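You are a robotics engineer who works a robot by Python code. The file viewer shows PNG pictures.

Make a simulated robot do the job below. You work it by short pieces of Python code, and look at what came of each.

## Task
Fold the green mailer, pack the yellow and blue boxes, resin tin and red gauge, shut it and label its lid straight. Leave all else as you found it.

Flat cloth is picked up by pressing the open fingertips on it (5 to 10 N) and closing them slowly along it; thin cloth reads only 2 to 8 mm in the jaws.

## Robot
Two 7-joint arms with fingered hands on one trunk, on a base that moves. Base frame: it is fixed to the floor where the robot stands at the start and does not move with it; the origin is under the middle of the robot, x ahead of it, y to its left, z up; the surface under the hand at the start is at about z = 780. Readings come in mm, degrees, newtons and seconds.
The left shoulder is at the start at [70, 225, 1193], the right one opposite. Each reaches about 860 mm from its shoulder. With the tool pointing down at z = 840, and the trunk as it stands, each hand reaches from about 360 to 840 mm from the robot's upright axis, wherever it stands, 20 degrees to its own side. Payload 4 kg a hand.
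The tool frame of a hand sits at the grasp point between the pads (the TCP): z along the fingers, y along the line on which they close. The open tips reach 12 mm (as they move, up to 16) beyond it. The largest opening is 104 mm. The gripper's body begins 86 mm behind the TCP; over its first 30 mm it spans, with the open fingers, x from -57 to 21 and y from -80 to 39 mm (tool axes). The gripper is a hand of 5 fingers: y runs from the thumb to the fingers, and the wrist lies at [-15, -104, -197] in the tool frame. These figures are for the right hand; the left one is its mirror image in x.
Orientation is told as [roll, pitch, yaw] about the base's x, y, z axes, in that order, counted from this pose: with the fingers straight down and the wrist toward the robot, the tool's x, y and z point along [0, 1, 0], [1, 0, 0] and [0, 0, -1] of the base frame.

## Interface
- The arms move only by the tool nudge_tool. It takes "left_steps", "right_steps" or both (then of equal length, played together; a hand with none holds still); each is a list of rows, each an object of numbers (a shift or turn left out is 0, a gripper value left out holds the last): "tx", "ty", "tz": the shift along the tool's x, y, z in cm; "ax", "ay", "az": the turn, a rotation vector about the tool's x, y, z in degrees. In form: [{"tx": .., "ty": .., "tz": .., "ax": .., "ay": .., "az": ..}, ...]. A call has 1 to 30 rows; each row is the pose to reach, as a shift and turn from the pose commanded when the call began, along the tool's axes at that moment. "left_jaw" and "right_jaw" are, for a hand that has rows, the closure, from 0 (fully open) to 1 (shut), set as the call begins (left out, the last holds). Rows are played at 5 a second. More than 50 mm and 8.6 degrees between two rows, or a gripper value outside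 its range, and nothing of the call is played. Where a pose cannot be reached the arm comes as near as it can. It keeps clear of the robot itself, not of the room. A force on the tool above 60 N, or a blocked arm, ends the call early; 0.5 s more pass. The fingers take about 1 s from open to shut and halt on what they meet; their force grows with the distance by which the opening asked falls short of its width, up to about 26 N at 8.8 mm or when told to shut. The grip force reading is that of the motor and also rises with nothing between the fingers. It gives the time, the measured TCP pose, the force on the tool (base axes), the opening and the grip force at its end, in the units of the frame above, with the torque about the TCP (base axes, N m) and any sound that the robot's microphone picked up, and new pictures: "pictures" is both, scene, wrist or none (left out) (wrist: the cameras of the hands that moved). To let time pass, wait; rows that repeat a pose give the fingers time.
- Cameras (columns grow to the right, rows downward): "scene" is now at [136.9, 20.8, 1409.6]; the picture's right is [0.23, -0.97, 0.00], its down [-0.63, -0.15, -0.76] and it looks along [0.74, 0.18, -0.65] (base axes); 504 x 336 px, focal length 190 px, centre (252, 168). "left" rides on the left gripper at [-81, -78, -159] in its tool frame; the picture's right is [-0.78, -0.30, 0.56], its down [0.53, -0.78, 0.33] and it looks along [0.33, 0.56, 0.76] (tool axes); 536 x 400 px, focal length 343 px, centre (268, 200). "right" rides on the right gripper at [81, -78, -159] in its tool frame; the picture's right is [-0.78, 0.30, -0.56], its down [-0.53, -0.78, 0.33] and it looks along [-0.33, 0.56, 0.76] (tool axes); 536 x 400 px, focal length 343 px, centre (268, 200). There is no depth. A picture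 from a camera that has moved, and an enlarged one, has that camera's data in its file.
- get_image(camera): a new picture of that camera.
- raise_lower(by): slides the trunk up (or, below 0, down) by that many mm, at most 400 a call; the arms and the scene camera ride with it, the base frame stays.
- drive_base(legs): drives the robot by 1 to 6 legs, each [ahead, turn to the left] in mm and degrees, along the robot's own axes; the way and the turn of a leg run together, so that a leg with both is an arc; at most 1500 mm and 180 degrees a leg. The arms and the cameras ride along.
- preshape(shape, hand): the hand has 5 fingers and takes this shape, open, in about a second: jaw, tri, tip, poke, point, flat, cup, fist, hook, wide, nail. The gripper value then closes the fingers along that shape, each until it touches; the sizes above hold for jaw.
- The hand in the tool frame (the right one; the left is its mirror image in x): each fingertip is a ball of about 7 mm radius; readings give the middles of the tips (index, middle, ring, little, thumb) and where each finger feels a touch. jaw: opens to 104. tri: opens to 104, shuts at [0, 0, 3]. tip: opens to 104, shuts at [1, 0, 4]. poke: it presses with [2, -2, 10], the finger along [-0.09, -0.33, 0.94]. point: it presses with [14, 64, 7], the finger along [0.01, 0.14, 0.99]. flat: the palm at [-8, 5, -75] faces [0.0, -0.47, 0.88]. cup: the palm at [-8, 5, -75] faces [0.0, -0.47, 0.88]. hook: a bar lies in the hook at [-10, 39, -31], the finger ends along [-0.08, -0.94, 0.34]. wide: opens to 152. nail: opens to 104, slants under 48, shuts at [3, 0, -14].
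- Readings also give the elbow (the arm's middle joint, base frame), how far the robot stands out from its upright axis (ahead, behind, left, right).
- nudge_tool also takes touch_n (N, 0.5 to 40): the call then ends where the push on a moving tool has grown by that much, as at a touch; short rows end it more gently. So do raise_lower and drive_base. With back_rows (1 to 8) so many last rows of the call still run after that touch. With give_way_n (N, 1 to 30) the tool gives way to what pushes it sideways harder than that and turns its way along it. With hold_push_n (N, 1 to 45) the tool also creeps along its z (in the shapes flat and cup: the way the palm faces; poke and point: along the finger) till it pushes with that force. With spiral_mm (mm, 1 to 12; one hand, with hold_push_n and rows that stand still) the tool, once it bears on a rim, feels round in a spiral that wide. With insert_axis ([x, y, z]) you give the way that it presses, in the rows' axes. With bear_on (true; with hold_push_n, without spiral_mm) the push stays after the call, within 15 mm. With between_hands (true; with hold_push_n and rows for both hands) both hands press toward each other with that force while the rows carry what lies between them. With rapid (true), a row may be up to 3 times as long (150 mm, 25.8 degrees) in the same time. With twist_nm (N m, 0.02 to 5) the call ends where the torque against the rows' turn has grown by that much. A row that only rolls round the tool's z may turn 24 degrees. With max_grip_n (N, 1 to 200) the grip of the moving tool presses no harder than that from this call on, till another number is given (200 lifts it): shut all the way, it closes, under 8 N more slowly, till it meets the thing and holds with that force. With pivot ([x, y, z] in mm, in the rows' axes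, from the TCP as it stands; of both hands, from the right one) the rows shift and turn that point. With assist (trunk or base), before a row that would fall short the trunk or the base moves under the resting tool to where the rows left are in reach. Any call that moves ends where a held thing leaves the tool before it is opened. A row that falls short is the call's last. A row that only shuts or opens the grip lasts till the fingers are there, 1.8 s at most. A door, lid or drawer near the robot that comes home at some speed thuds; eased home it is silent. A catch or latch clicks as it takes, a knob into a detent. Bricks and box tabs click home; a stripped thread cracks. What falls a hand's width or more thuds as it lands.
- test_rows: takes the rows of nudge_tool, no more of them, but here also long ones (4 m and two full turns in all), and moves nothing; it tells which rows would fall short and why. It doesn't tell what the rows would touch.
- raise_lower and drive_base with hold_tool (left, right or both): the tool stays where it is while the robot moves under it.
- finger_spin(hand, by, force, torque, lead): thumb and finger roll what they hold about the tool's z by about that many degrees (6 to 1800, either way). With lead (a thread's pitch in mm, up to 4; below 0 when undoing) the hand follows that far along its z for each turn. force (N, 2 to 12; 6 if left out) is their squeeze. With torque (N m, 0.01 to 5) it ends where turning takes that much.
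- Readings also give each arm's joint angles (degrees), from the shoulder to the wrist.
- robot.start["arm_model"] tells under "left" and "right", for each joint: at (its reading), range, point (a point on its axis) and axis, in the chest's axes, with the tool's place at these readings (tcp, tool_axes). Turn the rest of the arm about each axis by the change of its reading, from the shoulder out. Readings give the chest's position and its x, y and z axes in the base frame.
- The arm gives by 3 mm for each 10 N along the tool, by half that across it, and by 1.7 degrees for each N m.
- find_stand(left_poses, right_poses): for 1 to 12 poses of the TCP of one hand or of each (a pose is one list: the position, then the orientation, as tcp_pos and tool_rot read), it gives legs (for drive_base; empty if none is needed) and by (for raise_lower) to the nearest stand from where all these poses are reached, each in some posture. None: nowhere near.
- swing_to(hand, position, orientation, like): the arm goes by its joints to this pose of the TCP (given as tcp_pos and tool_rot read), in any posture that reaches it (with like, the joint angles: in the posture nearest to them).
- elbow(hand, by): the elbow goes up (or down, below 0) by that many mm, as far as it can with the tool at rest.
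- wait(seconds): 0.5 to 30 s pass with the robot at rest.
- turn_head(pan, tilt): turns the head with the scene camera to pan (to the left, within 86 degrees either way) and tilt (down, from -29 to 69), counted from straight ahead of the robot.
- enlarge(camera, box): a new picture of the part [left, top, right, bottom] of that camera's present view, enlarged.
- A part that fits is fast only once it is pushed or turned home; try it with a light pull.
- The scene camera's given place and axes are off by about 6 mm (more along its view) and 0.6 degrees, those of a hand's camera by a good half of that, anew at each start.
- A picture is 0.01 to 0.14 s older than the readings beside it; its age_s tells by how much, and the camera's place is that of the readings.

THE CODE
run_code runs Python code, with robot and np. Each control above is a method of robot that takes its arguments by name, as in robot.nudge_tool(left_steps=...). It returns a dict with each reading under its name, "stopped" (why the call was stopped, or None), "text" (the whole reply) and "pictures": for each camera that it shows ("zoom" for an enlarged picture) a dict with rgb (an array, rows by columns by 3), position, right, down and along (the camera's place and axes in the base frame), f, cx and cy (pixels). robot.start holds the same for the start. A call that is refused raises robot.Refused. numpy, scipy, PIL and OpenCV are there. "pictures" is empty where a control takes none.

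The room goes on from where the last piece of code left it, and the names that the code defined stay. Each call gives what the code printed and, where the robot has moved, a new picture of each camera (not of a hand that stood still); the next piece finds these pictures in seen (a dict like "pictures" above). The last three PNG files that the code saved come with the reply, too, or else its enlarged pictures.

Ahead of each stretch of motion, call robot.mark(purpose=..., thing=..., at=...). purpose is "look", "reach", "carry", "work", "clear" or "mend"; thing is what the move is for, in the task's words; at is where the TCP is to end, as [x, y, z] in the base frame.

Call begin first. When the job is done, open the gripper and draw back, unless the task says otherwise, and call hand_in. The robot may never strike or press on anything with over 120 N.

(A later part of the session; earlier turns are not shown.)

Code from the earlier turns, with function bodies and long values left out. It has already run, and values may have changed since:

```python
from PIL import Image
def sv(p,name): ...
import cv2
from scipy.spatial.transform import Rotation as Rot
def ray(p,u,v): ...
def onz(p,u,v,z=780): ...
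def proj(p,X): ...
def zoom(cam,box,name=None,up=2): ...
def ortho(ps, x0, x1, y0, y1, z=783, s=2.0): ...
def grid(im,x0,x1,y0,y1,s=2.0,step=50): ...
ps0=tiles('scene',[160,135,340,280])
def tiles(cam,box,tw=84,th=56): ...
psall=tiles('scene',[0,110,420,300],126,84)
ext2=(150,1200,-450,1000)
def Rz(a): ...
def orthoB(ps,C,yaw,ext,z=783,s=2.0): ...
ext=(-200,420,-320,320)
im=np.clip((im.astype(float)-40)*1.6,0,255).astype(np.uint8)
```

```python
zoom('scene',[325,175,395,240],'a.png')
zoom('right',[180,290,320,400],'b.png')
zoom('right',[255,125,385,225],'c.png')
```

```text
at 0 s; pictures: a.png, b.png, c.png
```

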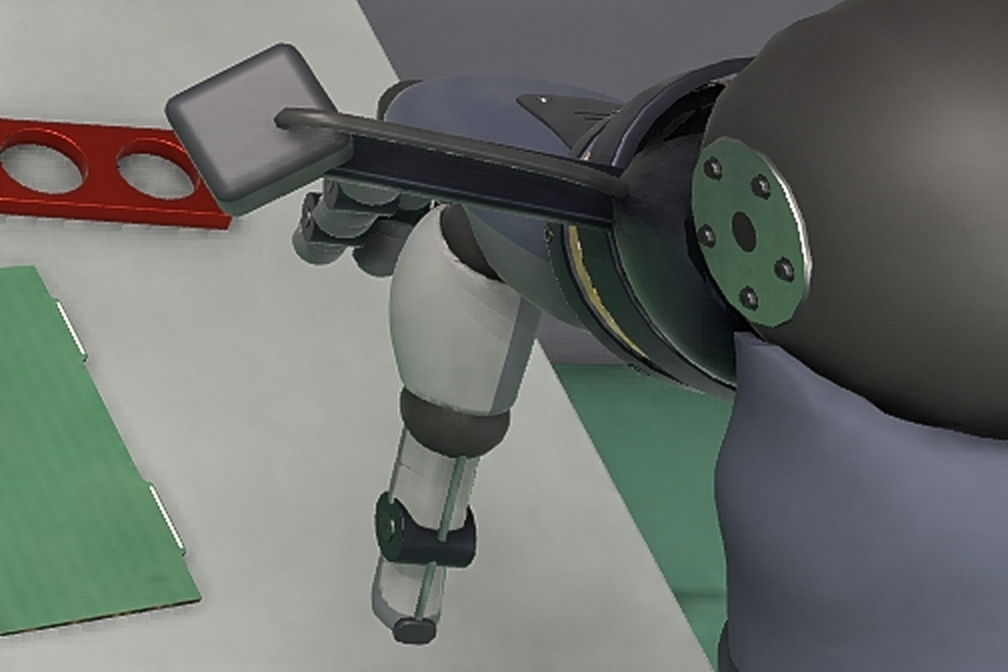

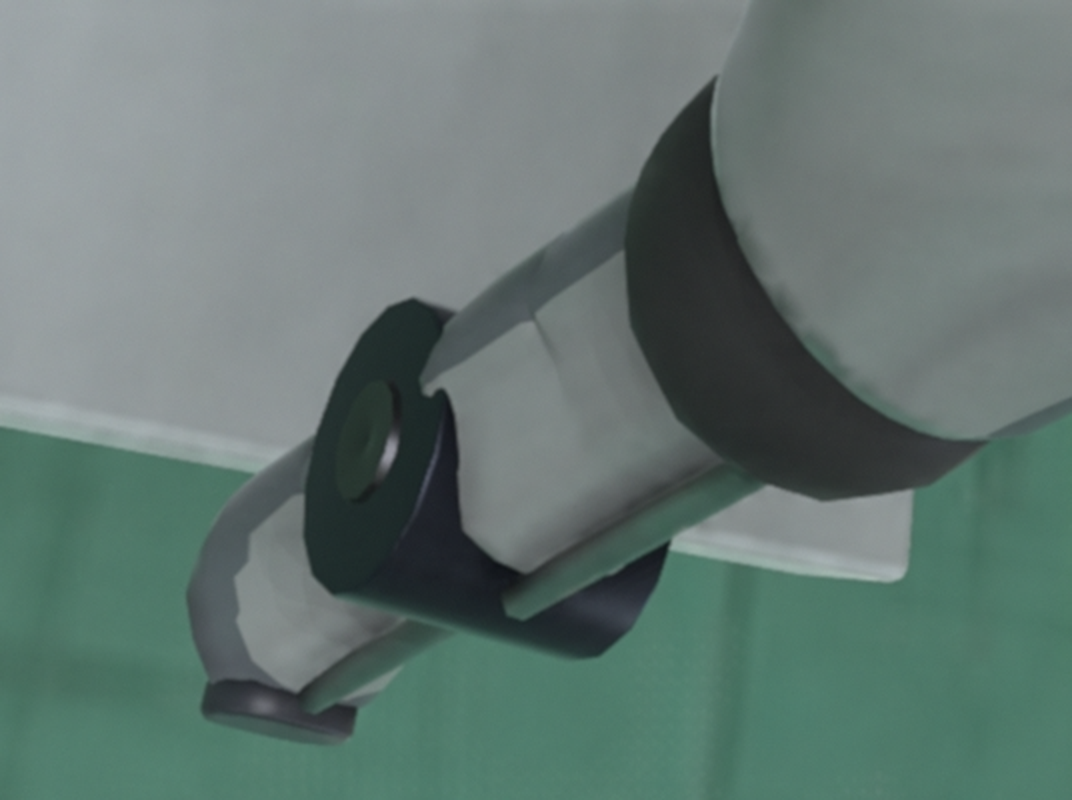

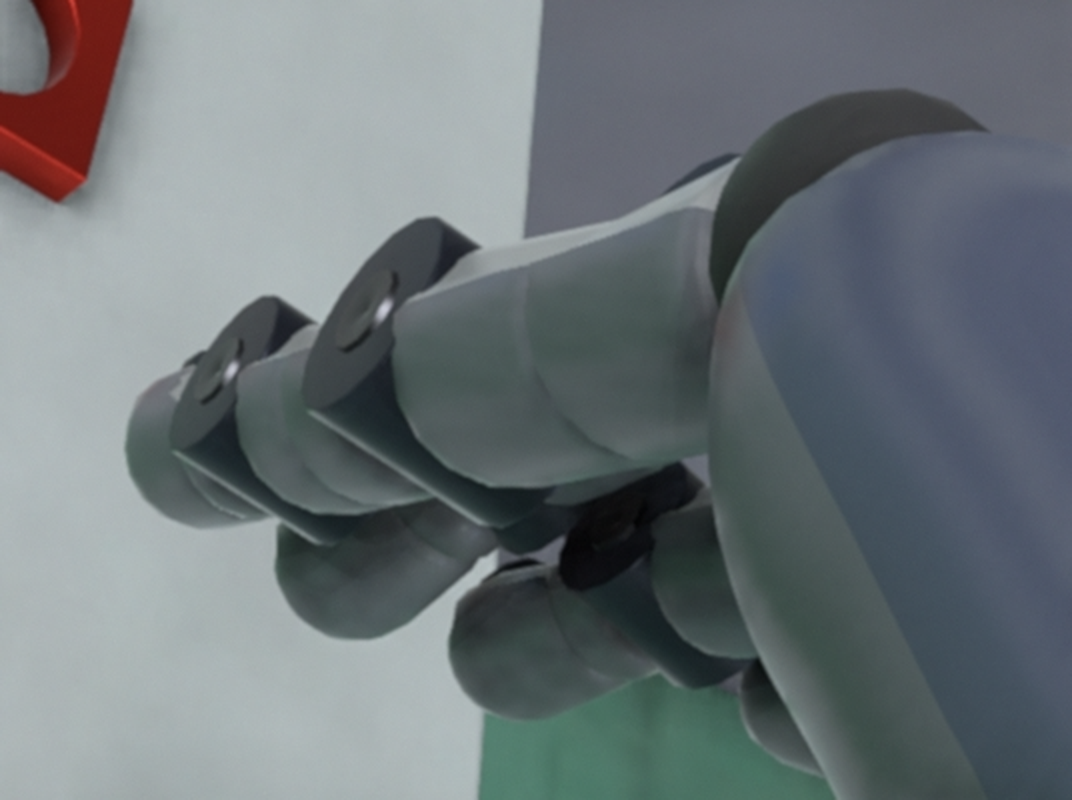

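```python
from scipy.optimize import least_squares
from scipy.spatial.transform import Slerp
AM=robot.start['arm_model']
R0=np.array([[0,1,0],[1,0,0],[0,0,-1.]]).T
def rpy2R(r): return Rot.from_euler('xyz',r,degrees=True).as_matrix()@R0
def R2rpy(R): return Rot.from_matrix(R@R0.T).as_euler('xyz',degrees=True)
def rv(ax,a): ax=np.array(ax,float); return Rot.from_rotvec(ax/np.linalg.norm(ax)*np.radians(a)).as_matrix()
def Rx(a): return rv([1,0,0],a)
def Ry(a): return rv([0,1,0],a)
def _rod(k,a):
    K=np.array([[0,-k[2],k[1]],[k[2],0,-k[0]],[-k[1],k[0],0]]);return np.eye(3)+np.sin(a)*K+(1-np.cos(a))*K@K
def fk(h,q):
    m=AM[h];R=np.eye(3);t=np.zeros(3);pts=[];axs=[]
    for i in range(7):
        p=np.array(m['point'][i]);a=np.array(m['axis'][i]);a=a/np.linalg.norm(a)
        pts.append(R@p+t);axs.append(R@a)
        Ri=_rod(a,np.radians(q[i]-m['at'][i]))
        t=R@(p-Ri@p)+t;R=R@Ri
    return R@np.array(m['tcp'])+t,R@np.array(m['tool_axes']).T,np.array(pts),np.array(axs)
def ik(h,p,R,q0,stand=(0,0,0,1191.6),w=0.02,it=80):
    Rb=Rz(stand[2]);pc=Rb.T@(np.array(p)-np.array([stand[0],stand[1],stand[3]]));Rc=Rb.T@R
    rg=np.array(AM[h]['range']);lo=rg[:,0]+2;hi=rg[:,1]-2;q=np.clip(np.array(q0,float),lo,hi)
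    for k in range(it):
        pp,RR,pts,axs=fk(h,q)
        e=np.r_[pc-pp,200*Rot.from_matrix(Rc@RR.T).as_rotvec()]
        if np.linalg.norm(e)<0.3:break
        J=np.r_[np.cross(axs,pp-pts).T,200*axs.T]
        n=np.linalg.norm(e); 
        if n>60:e=e*60/n
        act=np.ones(7,bool)
        for _ in range(3):
            Ja=J*act
            dq=np.degrees(Ja.T@np.linalg.solve(Ja@Ja.T+100*np.eye(6),e))
            bad=((q+dq>hi)&(dq>0))|((q+dq<lo)&(dq<0))
            if not (bad&act).any():break
            act&=~bad
        q=np.clip(q+dq,lo,hi)
    pp,RR,pts,axs=fk(h,q)
    err=np.linalg.norm(pc-pp);ea=np.degrees(np.linalg.norm(Rot.from_matrix(Rc@RR.T).as_rotvec()))
    return q,err,ea,pts
S=dict(robot.start)
def cur(h): return np.array(S[h+'_tcp_pos'],float),rpy2R(S[h+'_tool_rot'])
print(fk('left',S['left_joint angles'])[:2], fk('right',S['right_joint angles'])[:2])
print(robot.start['text'])
print([m for m in dir(robot) if not m.startswith('_')])
```

```text
(array([ 542.08739318,  295.12758771, -212.27026909]), array([[ 1.66393451e-03,  9.99998583e-01, -3.40660723e-04],
       [ 9.99998584e-01, -1.66381585e-03,  2.89778958e-04],
       [ 2.89191732e-04, -3.41132404e-04, -9.99999925e-01]])) (array([ 504.66191079, -163.332754  , -219.63197541]), array([[ 2.35823867e-04,  9.99999848e-01,  5.08304419e-04],
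       [ 9.99999955e-01, -2.35728454e-04, -1.87761214e-04],
       [-1.87641362e-04,  5.08348674e-04, -9.99999858e-01]]))
t: 0.0
left_tcp_pos: [543.0, 295.5, 980.2]
left_tool_rot: [-0.1, -0.1, 0.0]
left_force: [0.4, 0.4, -0.2]
left_wrist_torque: [0.02, -0.02, -0.01]
left_grip_width: 103.9
left_grasp_force: 0.1
left_shape: jaw
left_fingertips: [[-6.0, 58.1, 2.8], [11.5, 59.0, 3.3], [27.5, 60.7, 0.1], [42.8, 57.0, -19.1], [0.2, -58.5, 2.0]]
left_joint angles: [31.0, 31.6, -6.2, 115.0, 31.3, -102.3, 18.1]
left_elbow: [229.9, 395.7, 960.5]
right_tcp_pos: [504.7, -163.6, 972.7]
right_tool_rot: [-0.1, 0.0, 0.0]
right_force: [-0.3, -0.5, 0.4]
right_wrist_torque: [0.01, 0.01, 0.0]
right_grip_width: 104.0
right_grasp_force: 0.0
right_shape: jaw
right_fingertips: [[6.3, 57.6, 3.0], [-11.4, 59.0, 3.5], [-27.5, 59.2, 0.7], [-42.8, 56.9, -18.6], [0.3, -59.0, 1.6]]
right_joint angles: [28.8, 7.4, -14.0, 124.4, 5.6, -114.5, 17.3]
right_elbow: [245.6, -260.7, 917.8]
trunk travel left (down, up): [-688.0, 252.0]
robot x, y, heading: [-1.1, -0.7, 0.0]
stands out: [619.0, 270.0, 470.0, 322.0]
chest position: [-0.3, -0.5, 1191.6]
chest axes: [[1.0, 0.0, -0.0002], [0.0, 1.0, -0.0001], [0.0002, 0.0001, 1.0]]
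head pan, tilt: [13.4, 40.6]
['Refused', 'start']
at 0 s; pictures: none, as the robot has not moved
```

```python
BOX={'C':np.array([534,119.5,780.]),'yaw':21.1}
def B(u,v,w): return BOX['C']+Rz(BOX['yaw'])@np.array([u,v,w],float)
def BR(R): return Rz(BOX['yaw'])@R
def toB(p): return Rz(BOX['yaw']).T@(np.array(p,float)-BOX['C'])
def frame(y,z):
    z=np.array(z,float);z/=np.linalg.norm(z);y=np.array(y,float);y=y-z*(y@z);y/=np.linalg.norm(y)
    return np.array([np.cross(y,z),y,z]).T
CMD={h:cur(h) for h in('left','right')}
def rows_of(h,poses,start=None):
    p0,Rr=start or CMD[h];out=[]
    for p,R in poses:
        t=Rr.T@(p-p0)/10;a=np.degrees(Rot.from_matrix(Rr.T@R).as_rotvec())
        out.append(dict(tx=round(t[0],3),ty=round(t[1],3),tz=round(t[2],3),ax=round(a[0],2),ay=round(a[1],2),az=round(a[2],2)))
    return out
def ang(Ra,Rb): return np.degrees(np.linalg.norm(Rot.from_matrix(Ra.T@Rb).as_rotvec()))
def dense(way,blend=0.0,step=40,astep=7.5,n=None,ease=True):
    """way: poses incl. start. returns evenly timed poses (without start); corners rounded by blend (in rows)."""
    L=[0]
    for a,b in zip(way[:-1],way[1:]): L.append(L[-1]+max(np.linalg.norm(b[0]-a[0])/step,ang(a[1],b[1])/astep,1e-4))
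    L=np.array(L);P=np.array([w[0] for w in way]);sl=Slerp(L,Rot.from_matrix([w[1] for w in way]))
    def at(s):
        b=min(blend,s,L[-1]-s)
        ss=np.clip(s+np.linspace(-b,b,9),0,L[-1]) if b>0 else np.array([np.clip(s,0,L[-1])])
        p=np.array([np.interp(ss,L,P[:,k]).mean() for k in range(3)])
        return p,sl(ss).mean().as_matrix()
    N=n or max(1,int(np.ceil(L[-1]))+(1 if ease and L[-1]>2 else 0))
    w=np.ones(N)
    if ease and N>3: w[0]=w[-1]=0.5
    s=np.cumsum(w)/w.sum()*L[-1]
    return [at(x) for x in s]
def stand_now():
    x,y,a=S['robot x, y, heading'];c=S['chest position'];return (c[0],c[1],a,c[2])
def track(h,poses,stand=None,q0=None,show=True):
    stand=stand or stand_now();q=np.array(q0 if q0 is not None else S[h+'_joint angles'],float);worst=0
    for i,(p,R) in enumerate(poses):
        q,e,ea,pts=ik(h,p,R,q,stand);worst=max(worst,e,ea*3)
        if show and (i%show==0 or e>2 or i==len(poses)-1): print(i,np.round(q),round(e,1),round(ea,1),'elb',np.round(pts[3]),'wr',np.round(pts[5]))
    return q,worst
def rel(pose,stand):
    """pose as it would lie for the present stand if the robot stood at 'stand'"""
    s0=stand_now();T=Rz(s0[2])@Rz(stand[2]).T
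    return T@(pose[0]-np.array([stand[0],stand[1],stand[3]]))+np.array([s0[0],s0[1],s0[3]]),T@pose[1]
def test(h,way,stand=None):
    if stand: way=[rel(w,stand) for w in way]
    r=robot.test_rows(**{h+'_steps':rows_of(h,way)});print(r['text'])
def fw(th,v0=50,gam=35,r=64):
    t=np.radians(th);g=np.radians(gam);d=np.array([-np.cos(t),0,np.sin(t)]);n=np.array([np.sin(t),0,np.cos(t)])
    return B(*(np.array([-81.5,v0,1.5])+r*d)),BR(frame(n,-d*np.cos(g)-np.array([0,1,0])*np.sin(g)))
def back(pose,d): return pose[0]-pose[1][:,2]*d,pose[1]
for gam in (20,35):
    way=[(back(fw(0,gam=gam),50)[0]+[0,0,100],fw(20,gam=gam)[1]),back(fw(0,gam=gam),40)]+[fw(t,gam=gam) for t in range(0,121,15)]
    print(gam,np.round(way[2][0]),np.round(R2rpy(way[2][1])))
    test('left',way)
    track('left',dense([CMD['left']]+way),show=4)
```

```text
solution.py:74: UserWarning: Gimbal lock detected. Setting third angle to zero since it is not possible to uniquely determine all angles.
20 [380. 114. 782.] [  1. -90.   0.]
left hand would fall short: row 1 (row 1: joint 4 at its end (1 is at the shoulder); short by 172.0 mm and 42.0 degrees; another posture of the arm reaches the last pose; with assist the robot looks for a place from which the rows are in reach)
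left fingertips at the last pose, as now bent (base frame): [[518.0, 160.0, 808.0], [510.0, 174.0, 801.0], [504.0, 190.0, 799.0], [500.0, 211.0, 812.0], [421.0, 129.0, 865.0]]
0 [ 27.  31.  -5. 120.  29. -99.  20.] 0.0 0.0 elb [ 214.  395. -244.] wr [415. 302. -26.]
3 [ -1.  24.  -5. 137.   8. -72.  24.] 24.7 2.2 elb [  84.  357. -303.] wr [ 314.  254. -120.]
4 [-16.  15.  -6. 137.  -8. -48.  25.] 36.5 3.5 elb [  -1.  310. -311.] wr [ 271.  230. -185.]
5 [-30.   3.  -7. 137. -22. -27.  24.] 26.0 5.2 elb [ -75.  240. -297.] wr [ 224.  201. -224.]
8 [-51. -14. -10. 128. -10.  20.  -1.] 0.0 0.0 elb [-165.  144. -218.] wr [ 135.  143. -297.]
12 [-30. -12.  -3.  76.  -9.  79.  -6.] 0.1 0.0 elb [ -72.  157. -291.] wr [ 142.  125. -513.]
16 [-37. -16.  -5. 100.  -8.  43.  -1.] 0.0 0.0 elb [-106.  135. -265.] wr [ 164.  118. -418.]
20 [-41. -20.  -8. 126. -17.  -7.  12.] 0.0 0.0 elb [-116.  107. -247.] wr [ 191.  129. -288.]
24 [-19. -21.  -5. 134. -13. -64.  14.] 0.0 0.0 elb [ -11.  107. -298.] wr [ 275.  161. -188.]
28 [  10.  -20.    9.  120.   -9. -104.   16.] 0.0 0.0 elb [ 141.  117. -304.] wr [ 393.  207. -146.]
30 [  18.  -18.   14.  110.   -8. -112.   17.] 0.0 0.0 elb [ 185.  127. -294.] wr [ 440.  225. -146.]
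35 [380. 114. 782.] [-14. -90.   0.]
every row is in reach
left fingertips at the last pose, as now bent (base frame): [[519.0, 161.0, 809.0], [510.0, 172.0, 799.0], [502.0, 186.0, 793.0], [494.0, 208.0, 801.0], [421.0, 129.0, 865.0]]
0 [ 26.  31.  -4. 120.  30. -99.  19.] 0.0 0.0 elb [ 213.  396. -244.] wr [416. 306. -26.]
4 [-17.  23.   1. 141.  11. -51.  22.] 11.3 1.5 elb [  -0.  353. -297.] wr [ 264.  267. -158.]
5 [-28.  17.  -1. 141.   2. -33.  22.] 9.3 1.8 elb [ -61.  323. -287.] wr [ 228.  251. -198.]
8 [-47.   2.  -6. 130.  -9.  16.  17.] 0.1 0.0 elb [-157.  236. -240.] wr [ 146.  203. -298.]
12 [-30.  -2.  -4.  82. -11.  74.   7.] 0.0 0.0 elb [ -79.  211. -295.] wr [ 150.  185. -503.]
16 [-34.  -4.  -6.  99. -10.  45.  15.] 0.0 0.0 elb [ -99.  200. -283.] wr [ 172.  168. -432.]
20 [-38.  -2.  -9. 124.  -5.  -3.  25.] 0.0 0.0 elb [-116.  211. -273.] wr [ 190.  175. -312.]
24 [-21.  -0.  -5. 133.   6. -55.  33.] 0.0 0.0 elb [ -32.  223. -315.] wr [ 262.  203. -216.]
28 [  2.   1.   3. 122.  20. -93.  42.] 0.0 0.0 elb [ 101.  231. -329.] wr [ 368.  244. -171.]
30 [   9.    1.    6.  114.   24. -102.   44.] 0.0 0.0 elb [ 143.  233. -322.] wr [ 412.  261. -170.]
at 0 s; pictures: scene
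```

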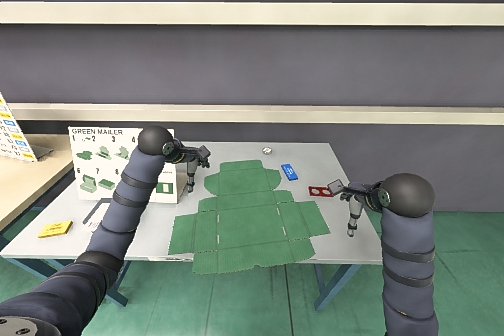

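```python
np.set_printoptions(suppress=True,precision=1,linewidth=160)
def upd(r):
    for k,v in r.items():
        if k not in('pictures',): S[k]=v
def brief(r,hands=('left','right')):
    print('t',r.get('t'),'stopped:',r.get('stopped'))
    skip=('_tcp_pos','_tool_rot','trunk travel','stands out','chest','head pan','_elbow','t:','_shape','robot x')
    for ln in r['text'].split('\n'):
        if any(s in ln.split(':')[0]+':' for s in skip[:-3]) or ln.startswith('t:') or '_shape' in ln or ln.startswith('robot x'): continue
        if ln.startswith(('left','right')) and not ln.startswith(tuple(hands)): continue
        print('  ',ln)
    for h in hands:
        p,R=cur(h);print('  ',h,'tcpB',toB(p),'cmd err',Rz(BOX['yaw']).T@(p-CMD[h][0]),round(ang(R,CMD[h][1]),1))
def go(left=None,right=None,lj=None,rj=None,quiet=False,**kw):
    a={}
    if left is not None and right is not None:
        n=max(len(left),len(right));left=list(left)+[left[-1]]*(n-len(left));right=list(right)+[right[-1]]*(n-len(right))
    if left is not None:a['left_steps']=rows_of('left',left)
    if right is not None:a['right_steps']=rows_of('right',right)
    if lj is not None:a['left_jaw']=lj
    if rj is not None:a['right_jaw']=rj
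    r=robot.nudge_tool(**a,**kw);upd(r)
    hands=[h for h,x in(('left',left),('right',right)) if x is not None]
    for h,x in(('left',left),('right',right)):
        if x is not None:
            CMD[h]=x[-1] if not(r['stopped'] or kw.get('hold_push_n') or kw.get('give_way_n')) else cur(h)
    if not quiet: brief(r,hands)
    return r
def mark(purpose,thing,at): robot.mark(purpose=purpose,thing=thing,at=[round(float(x),1) for x in at])
def tipsT(h,w):
    s=1 if h=='right' else -1;o=w/2+7
    return np.array([[6*s,o,3],[-11*s,o,4],[-28*s,o,0],[-43*s,o,-15],[0,-o,2]])
def tipsB(h,pose,w): return np.array([toB(pose[0]+pose[1]@t) for t in tipsT(h,w)])
G=35
pre=back(fw(0,gam=G),48)
W1=(np.array([455,215,890.]),fw(45,gam=G)[1])
W2=(pre[0]+[0,0,52],fw(10,gam=G)[1])
app=dense([CMD['left'],W1,W2,pre,fw(0,gam=G)],blend=0.7)
for p in app:
    t=tipsB('left',p,50);print(toB(p[0]),'thumb',t[4],'ring',t[2])
track('left',app,show=3)
test('left',app)
```

```text
[ 64.4 158.1 194.2] thumb [ 34.6 169.3 190.4] ring [104.2 173.  195.2]
[ 49.7 152.3 182.3] thumb [ 20.2 162.6 174.9] ring [ 89.1 167.9 185.2]
[ 35.  146.6 170.4] thumb [  6.2 155.6 159.6] ring [ 73.9 163.1 175.1]
[ 20.3 140.8 158.4] thumb [ -7.6 148.3 144.5] ring [ 58.5 158.4 164.8]
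[  5.6 135.1 146.5] thumb [-21.1 140.8 129.6] ring [ 42.9 153.8 154.4]
[ -9.1 129.3 134.5] thumb [-34.3 133.  115.1] ring [ 27.3 149.3 143.8]
[-23.8 123.6 122.6] thumb [-47.3 125.  100.8] ring [ 11.4 145.  133. ]
[-41.2 117.4 110.7] thumb [-62.7 116.8  86.8] ring [ -7.2 140.  122.6]
[-67.8 109.7  98.9] thumb [-86.3 108.6  72.8] ring [-35.4 132.6 114.2]
[-98.  101.4  87.2] thumb [-113.   100.3   58.9] ring [-67.8 124.3 106.4]
[-128.1   93.1   75.5] thumb [-139.5   92.    45.5] ring [-100.6  116.1   98.4]
[-158.3   84.8   63.8] thumb [-165.7   83.7   32.6] ring [-133.8  107.8   90. ]
[-180.4   78.8   45.1] thumb [-183.8   77.6   13.3] ring [-159.4  101.7   74.2]
[-181.8   75.4   14.8] thumb [-181.6   74.3  -17.2] ring [-164.3   98.4   46.1]
[-161.3   61.1    1.5] thumb [-159.7   59.9  -30.5] ring [-145.3   84.    33.5]
[-145.5   50.     1.5] thumb [-143.9   48.9  -30.5] ring [-129.4   72.9   33.5]
0 [ 27.  31.  -4. 118.  31. -99.  19.] 0.0 0.0 elb [ 215.  395. -243.] wr [422. 311. -27.]
3 [ -1.  24.   5. 132.  23. -69.  22.] 0.0 0.0 elb [  86.  362. -300.] wr [ 330.  301. -117.]
6 [-24.  13.   5. 131.  18. -27.  17.] 0.1 0.0 elb [ -42.  299. -302.] wr [ 259.  278. -226.]
9 [-37.  10.  -5. 120.  13.  19.   9.] 0.1 0.0 elb [-111.  278. -271.] wr [ 189.  230. -335.]
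12 [-37.   6. -13.  98.   2.  59.   1.] 0.0 0.0 elb [-113.  257. -274.] wr [ 136.  185. -445.]
15 [-22.   3. -14.  75.  -1.  74.  -1.] 0.0 0.0 elb [ -35.  240. -313.] wr [ 193.  176. -515.]
every row is in reach
left fingertips at the last pose, as now bent (base frame): [[381.0, 108.0, 840.0], [386.0, 124.0, 841.0], [386.0, 141.0, 842.0], [371.0, 160.0, 839.0], [381.0, 114.0, 723.0]]
at 0 s; pictures: scene
```

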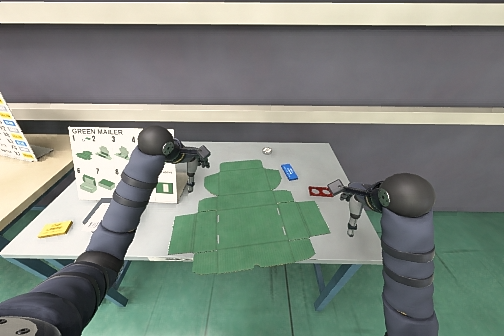

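```python
mark('reach','green mailer, front wall',app[-1][0])
r=go(left=app,lj=0.5)
p1=zoom('scene',[105,122,180,172],'a.png')
p2=zoom('scene',[105,160,180,210],'b.png')
p3=zoom('scene',[60,190,135,240],'c.png')
```

```text
t 3.6 stopped: None
   left_force: [-0.3, -0.3, -0.9]
   left_wrist_torque: [0.01, 0.02, -0.04]
   left_grip_width: 51.4
   left_grasp_force: 0.1
   left_fingertips: [[-6.6, 32.9, 3.7], [11.8, 32.6, 4.0], [27.1, 34.0, 0.0], [43.4, 35.7, -11.7], [0.6, -34.1, 2.7]]
   left_joint angles: [-19.6, 10.3, -24.1, 75.3, 10.7, 74.6, -9.6]
   left joints allow a turn about the tool's z of: [290.0, -100.0]
   left tcpB [-146.1   49.5    3.4] cmd err [-0.6 -0.5  1.9] 0.2
at 4 s; pictures: scene, left, a.png, b.png, c.png
```

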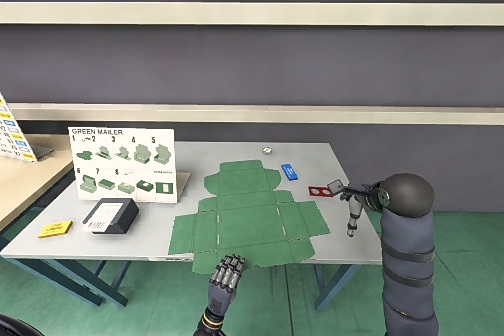

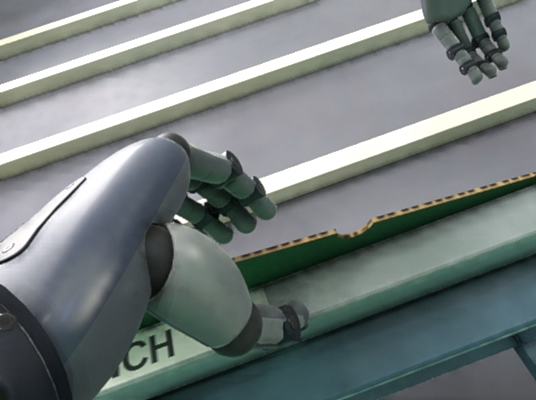

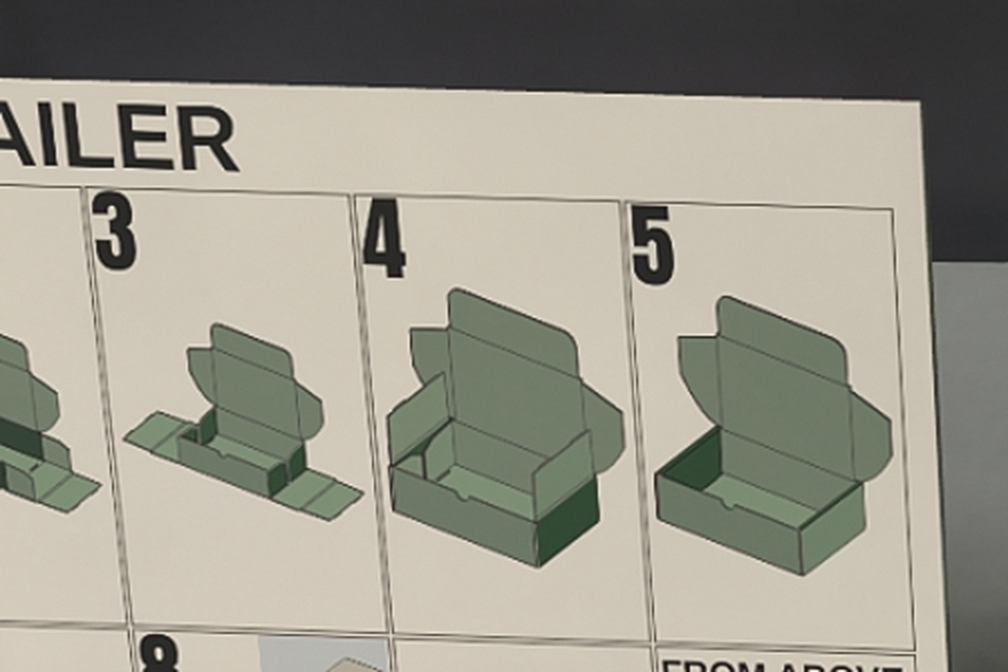

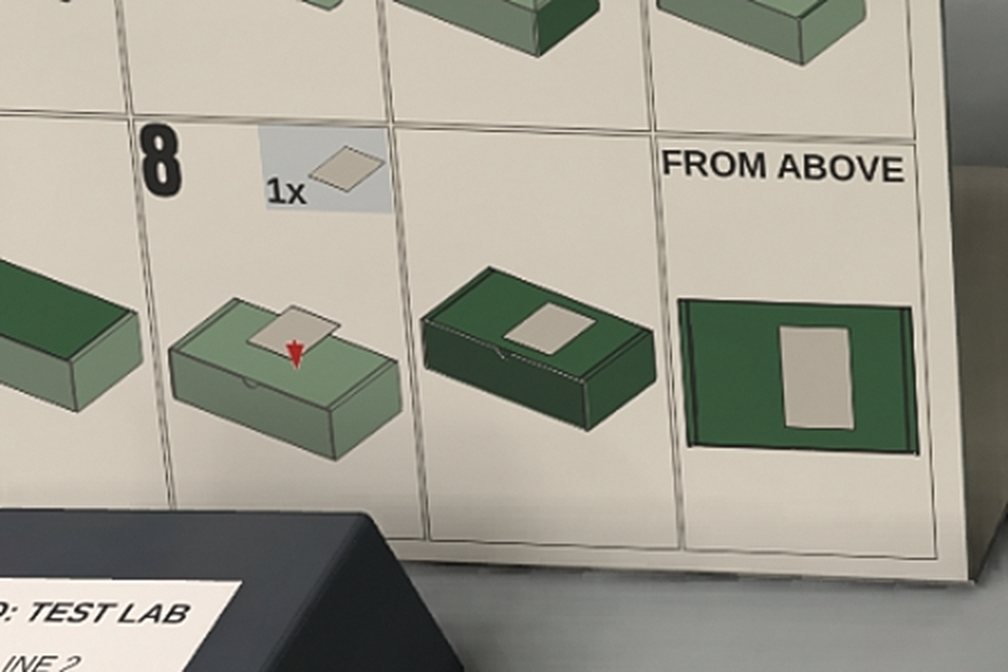

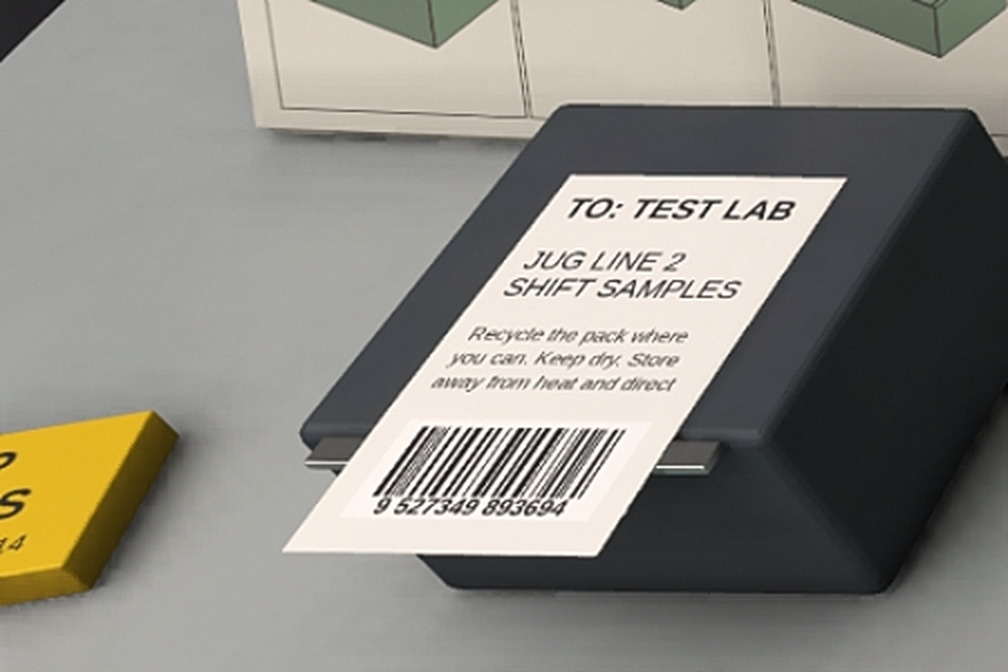

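```python
psL=tiles('scene',[30,115,200,250])
pz=zoom('left',[310,200,400,267],'a.png')
pq=zoom('scene',[235,250,277,278],'b.png')
for p in (pz,pq): print({k:v for k,v in p.items() if k!='rgb'},p['rgb'].shape)
```

```text
{'position': array([206.8,  71.3, 704.2]), 'right': array([ 0.4, -0.9, -0.3]), 'down': array([ 0.5,  0.4, -0.8]), 'along': array([0.8, 0.1, 0.6]), 'f': 2042.3, 'cx': -250.1, 'cy': 0.5, 'age_s': 0.047} (400, 536, 3)
{'position': array([ 136.7,   20.6, 1409.8]), 'right': array([ 0.2, -1. , -0. ]), 'down': array([-0.6, -0.2, -0.8]), 'along': array([ 0.7,  0.2, -0.7]), 'f': 2276.1, 'cx': 204.0, 'cy': -984.0, 'age_s': 0.051} (336, 504, 3)
at 4 s; pictures: a.png, b.png
```

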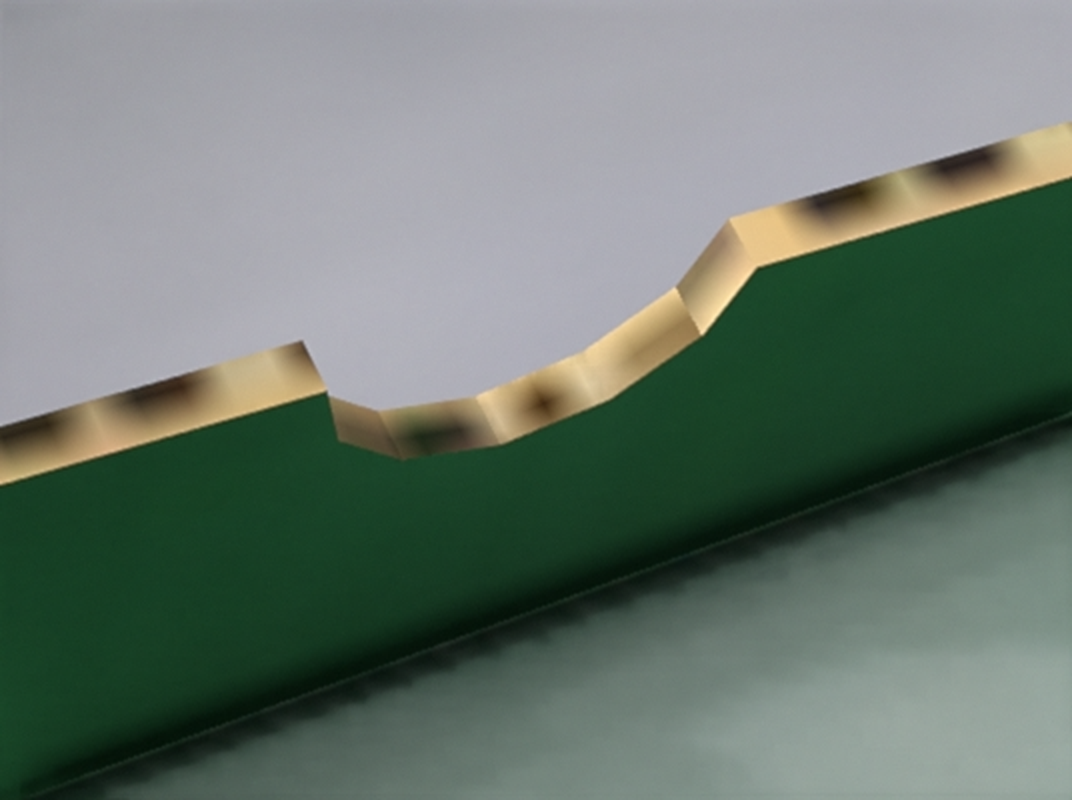

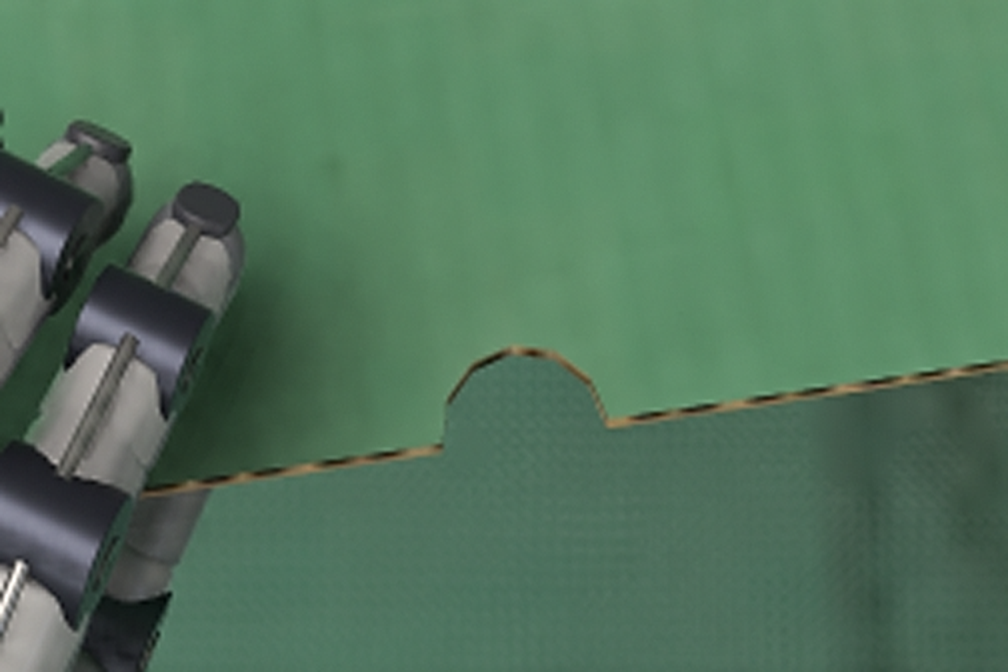

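```python
def tri(*obs):
    A=np.zeros((3,3));b=np.zeros(3);rs=[]
    for p,u,v in obs:
        o,d=ray(p,u,v);M=np.eye(3)-np.outer(d,d);A+=M;b+=M@o;rs.append((o,M))
    X=np.linalg.solve(A,b);return X,[round(np.linalg.norm(M@(X-o)),1) for o,M in rs]
for a,b in (((302,341),(442,443)),((731,218),(609,422))):
    X,e=tri((pz,a[0]/2,a[1]/2),(pq,b[0]/2,b[1]/2));print(X,toB(X),e)
def onplane(p,u,v,P0,n):
    o,d=ray(p,u,v);return o+d*((P0-o)@n)/(d@n)
n=Rz(BOX['yaw'])[:,0]
for a in((302,341),(327,391),(731,218),(757,268)): print(toB(onplane(pz,a[0]/2,a[1]/2,B(-158.5,0,0),n)))
```

```text
[377.9  72.9 784.3] [-162.4   12.8    4.3] [np.float64(0.7), np.float64(0.7)]
[385.5  52.6 784.2] [-162.7   -8.9    4.2] [np.float64(0.3), np.float64(0.3)]
[-158.5   10.6    6.3]
[-158.5   10.6    3.5]
[-158.5  -11.4    6.3]
[-158.5  -11.3    3.5]
at 4 s; pictures: none, as the robot has not moved
```

```python
mark('work','green mailer, front wall',CMD['left'][0])
r=go(left=[CMD['left']],lj=1.0,max_grip_n=22)
zoom('scene',[170,215,290,295],'a.png')
```

```text
t 6.5 stopped: None
   left_force: [0.7, 0.0, 2.5]
   left_mean force: [-0.12, -0.09, 0.24]
   left_wrist_torque: [0.18, 0.02, 0.03]
   left_grip_width: 0.1
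   left_grasp_force: 21.3
   left_fingertips: [[-7.7, 4.4, 4.1], [10.7, 4.5, 3.9], [27.3, 4.6, 1.1], [43.2, 3.0, -11.6], [-0.4, -7.3, 3.0]]
   left_touch: [[-8.2, 0.4, 4.3], [10.9, -0.3, 3.3], [26.9, -0.8, -0.1], [42.9, -0.9, -12.1], [-0.2, -3.2, 2.6]]
   left_joint angles: [-19.7, 10.4, -24.0, 75.6, 10.6, 74.2, -9.8]
   left joints allow a turn about the tool's z of: [290.0, -100.0]
   left tcpB [-145.8   50.2    3.5] cmd err [-0.3  0.2  2. ] 0.4
at 7 s; pictures: scene, left, a.png
```

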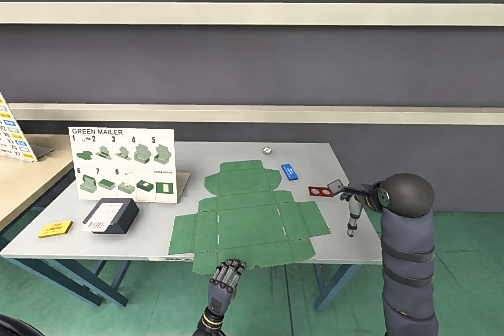

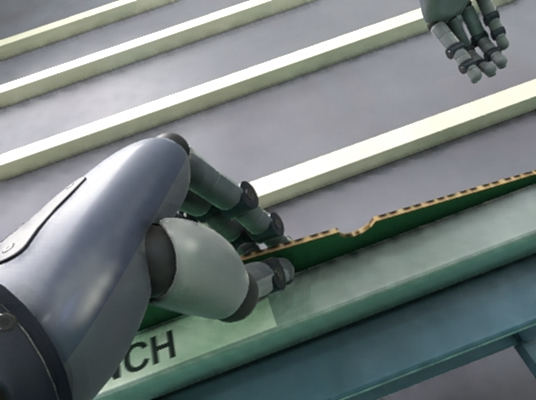

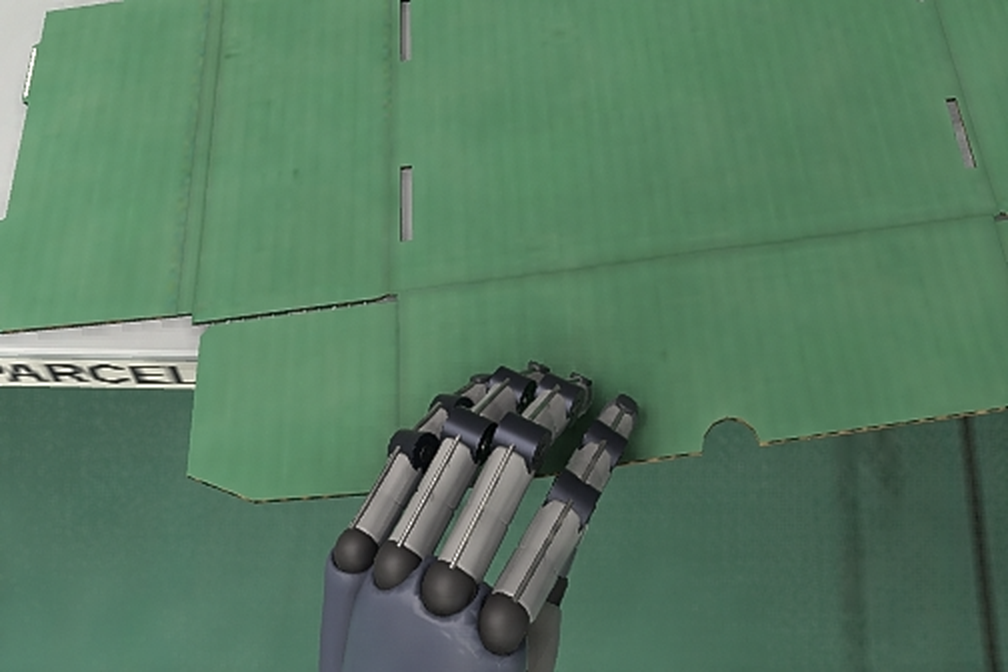

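```python
def fwh(th,lift=2.5,**k):
    p,R=fw(th,gam=G,**k);return p+[0,0,lift],R
poses=[fwh(t) for t in (3,9,16,23,30,37,44,51,58,65,70)]
mark('work','green mailer, front wall',fwh(120)[0])
r=go(left=poses+[poses[-1]]*2)
zoom('scene',[155,150,345,290],'a.png')
```

```text
t 10.4 stopped: None
   left_force: [-0.1, -0.4, 0.4]
   left_mean force: [0.5, -0.75, 0.9]
   left_wrist_torque: [0.36, -0.3, -0.14]
   left_grip_width: 0.1
   left_grasp_force: 22.4
   left_fingertips: [[-9.3, 0.2, 2.7], [10.7, 4.5, 3.9], [27.3, 6.5, 1.3], [42.8, 3.5, -11.5], [-0.2, -10.8, 3.7]]
   left_touch: [[-8.2, -4.1, 3.4], [13.7, 1.9, 8.1], [28.4, 1.5, 1.7], [42.7, 0.0, -10.9], [-1.3, -8.2, -2.7]]
   left_joint angles: [-5.6, 45.3, -44.6, 132.9, 148.3, 54.9, -77.7]
   left joints allow a turn about the tool's z of: [330.0, -90.0]
   left tcpB [-103.6   51.3   65.1] cmd err [-0.2  1.3  1. ] 0.9
at 10 s; pictures: scene, left, a.png
```

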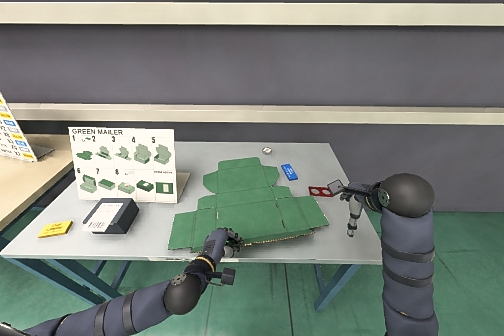

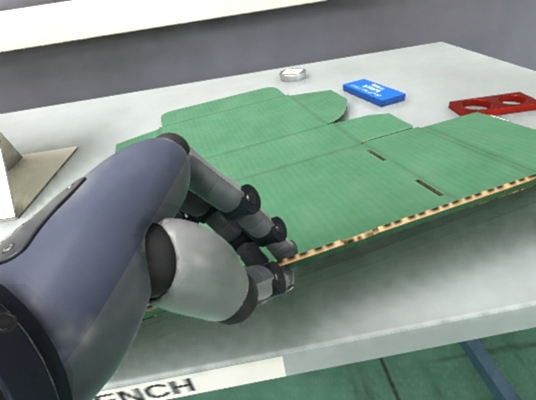

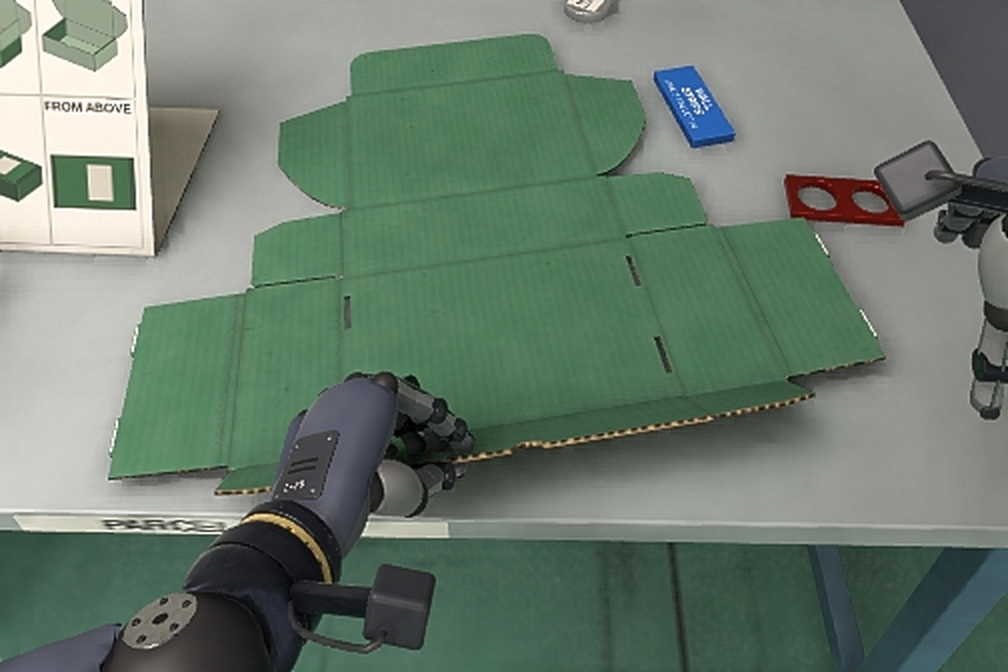

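```python
HU,HV,HW=81.5,126.,77.
def mir(P): return [(u,-v) for u,v in P]
PAN={}
def addp(n,par,pt,ax,poly): PAN[n]=dict(par=par,pt=np.array([*pt,0.]),ax=np.array([*ax,0.]),poly=np.array([(u,v,0.) for u,v in poly]))
addp('floor',None,(0,0),(1,0),[(-HU,-HV),(-HU,HV),(HU,HV),(HU,-HV)])
addp('F','floor',(-HU,0),(0,1),[(-HU,-123.5),(-158.5,-123.5),(-158.5,-11),(-147.5,0),(-158.5,11),(-158.5,123.5),(-HU,123.5)])
addp('K','floor',(HU,0),(0,-1),[(HU,-123.5),(158.5,-123.5),(158.5,123.5),(HU,123.5)])
addp('lid','K',(158.5,0),(0,-1),[(158.5,-115.5),(318,-115.5),(318,115.5),(158.5,115.5)])
addp('tuck','lid',(318,0),(0,-1),[(318,-110),(368,-110),(382,-104),(388,-90),(388,90),(382,104),(368,110),(318,110)])
for s,sg in(('L',1),('R',-1)):
    m=(lambda P:P) if sg>0 else mir
    ear=[(85,123.5),(85,197),(88,200),(140,200),(152.5,175),(156.5,123.5)]
    addp('eF'+s,'F',(0,123.5*sg),(sg,0),m([(-u,v) for u,v in ear]))
    addp('eK'+s,'K',(0,123.5*sg),(sg,0),m(ear))
    addp('d'+s,'lid',(0,115.5*sg),(sg,0),m([(160,115.5),(162,128),(175,149),(197,167),(227,183),(287.5,183),(310,115.5)]))
    addp('o'+s,'floor',(0,HV*sg),(sg,0),m([(-83,HV),(-83,203.5),(83,203.5),(83,HV)]))
    addp('s'+s,'o'+s,(0,203.5*sg),(sg,0),m([(-78.5,203.5),(-78.5,210),(78.5,210),(78.5,203.5)]))
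    addp('i'+s,'s'+s,(0,210*sg),(sg,0),m([(-78.5,210),(-76,285),(-58,285),(-57,288),(-29,288),(-28,285),(28,285),(29,288),(57,288),(58,285),(76,285),(78.5,210)]))
M=dict(x=531.,y=120.5,z=782.,rx=0.,ry=0.,yaw=21.1,**{k:0. for k in PAN if k!='floor'})
def ptf(n,m=None):
    m=m or M
    if n=='floor': return Rz(m['yaw'])@Ry(m['ry'])@Rx(m['rx']),np.array([m['x'],m['y'],m['z']])
    P=PAN[n];R,t=ptf(P['par'],m);Ri=_rod(P['ax'],np.radians(m[n]))
    return R@Ri,R@(P['pt']-Ri@P['pt'])+t
def mp(n,u,v,w=0,m=None):
    R,t=ptf(n,m);return R@np.array([u,v,w],float)+t
SLOTS=[[(a,b),(a+33,b),(a+33,b+4.5*np.sign(b)),(a,b+4.5*np.sign(b))] for a in(-60,27) for b in(117.8,-117.8)]
def overlay(p,name,up=2,m=None,only=None,tips=True):
    im=cv2.resize(p['rgb'],None,fx=up,fy=up,interpolation=cv2.INTER_CUBIC).copy()
    def pl(Ps,col):
        if min((X-np.array(p['position']))@np.array(p['along']) for X in Ps)<15:return
        q=np.array([proj(p,X)*up-0.5 for X in Ps]);cv2.polylines(im,[np.round(q*16).astype(np.int32)],True,col,1,cv2.LINE_AA,4)
    for n,P in PAN.items():
        if only and n not in only: continue
        pl([mp(n,u,v,0,m) for u,v,_ in P['poly']],(255,60,255))
    for sl in SLOTS: pl([mp('floor',u,v,1.4,m) for u,v in sl],(255,255,0))
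    if tips:
        for h in('left','right'):
            P,R=cur(h)
            for t in S[h+'_fingertips']:
                X=P+R@np.array(t);z=(X-np.array(p['position']))@np.array(p['along'])
                if z>20:
                    q=proj(p,X)*up;cv2.circle(im,(int(q[0]),int(q[1])),int(7*p['f']*up/z),(0,255,255),1,cv2.LINE_AA)
    Image.fromarray(im).save(name)
def fit(obs,free,up=2,prior=None):
    """obs: (picture, panel,(u,v,w), col,row) in the saved picture's pixels"""
    def res(x):
        m=dict(M);m.update(zip(free,x));r=[]
        for p,n,uvw,c,rw in obs:
            X=mp(n,*uvw,m=m);z=(X-np.array(p['position']))@np.array(p['along'])
            r+=list((proj(p,X)-np.array([c,rw])/up)*z/p['f'])
        r+=[(a-M[k])*(prior or {}).get(k,0.003) for k,a in zip(free,x)]
        return np.array(r)
    s=least_squares(res,[M[k] for k in free]);M.update(zip(free,[float(x) for x in s.x]))
    print({k:round(M[k],1) for k in free},'res mm',np.round(np.linalg.norm(res(s.x)[:2*len(obs)].reshape(-1,2),axis=1),1))
ps=zoom('scene',[155,150,345,290]);pl=seen['left']
obs=[(ps,'iL',(-76,285,1.4),109,477),(ps,'iL',(76,285,1.4),145,307),(ps,'iR',(-76,-285,1.4),886,357),(ps,'iR',(76,-285,1.4),807,218),
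(ps,'dL',(287.5,183,1.4),279,122),(ps,'dR',(287.5,-183,1.4),633,80),(ps,'floor',(43.5,120,1.4),347,311),(ps,'floor',(43.5,-120,1.4),632,270),(ps,'floor',(-43.5,-120,1.4),662,354),
(ps,'F',(-158.5,-11,0),541,445),(ps,'F',(-158.5,11,0),512,450),(ps,'eFR',(-140,-200,0),814,396),(ps,'eFL',(-140,200,0),216,493),(ps,'eKL',(140,200,1.4),255,236),(ps,'eKR',(140,-200,1.4),690,177),
(pl,'floor',(43.5,-120,1.4),377*2,155*2),(pl,'floor',(-43.5,-120,1.4),429*2,187*2),(pl,'F',(-158.5,-11,0),365*2,234*2),(pl,'F',(-158.5,11,0),338*2,244*2),(pl,'dR',(287.5,-183,1.4),325*2,91*2),(pl,'iR',(76,-285,1.4),476*2,112*2)]
M['F']=60
fit(obs,['x','y','z','rx','ry','yaw','F','K','lid','oL','oR'],prior=dict(K=.3,lid=.3,oL=.3,oR=.3))
overlay(ps,'a.png');overlay(pl,'b.png')
for n,uv in(('iL',(-76,285)),('iL',(76,285)),('iR',(-76,-285)),('iR',(76,-285)),('tuck',(388,90)),('tuck',(388,-90)),('eKR',(120,-200)),('floor',(-81,0)),('eFL',(-85,200))):print(n,toB(mp(n,*uv)))
```

```text
{'x': 544.2, 'y': 129.2, 'z': 792.3, 'rx': -1.4, 'ry': 3.9, 'yaw': 22.4, 'F': 46.2, 'K': 3.1, 'lid': 0.1, 'oL': 0.9, 'oR': -0.4} res mm [1.3 0.6 0.5 3.4 1.9 1.5 0.6 1.2 0.3 1.5 1.8 2.  2.1 0.5 0.4 2.9 2.3 5.8 1.5 7.  0.7]
iL [-69.5 288.6  13.1]
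iL [ 82.1 292.    2.8]
iR [ -56.1 -281.2   23.2]
iR [  95.5 -277.8   12.9]
tuck [398.5 104.4   1.1]
tuck [402.8 -75.5   5.4]
eKR [ 137.5 -191.8   11.1]
floor [-67.8   3.6  17.7]
eFL [-75.4 203.4  15.7]
at 10 s; pictures: a.png, b.png
```

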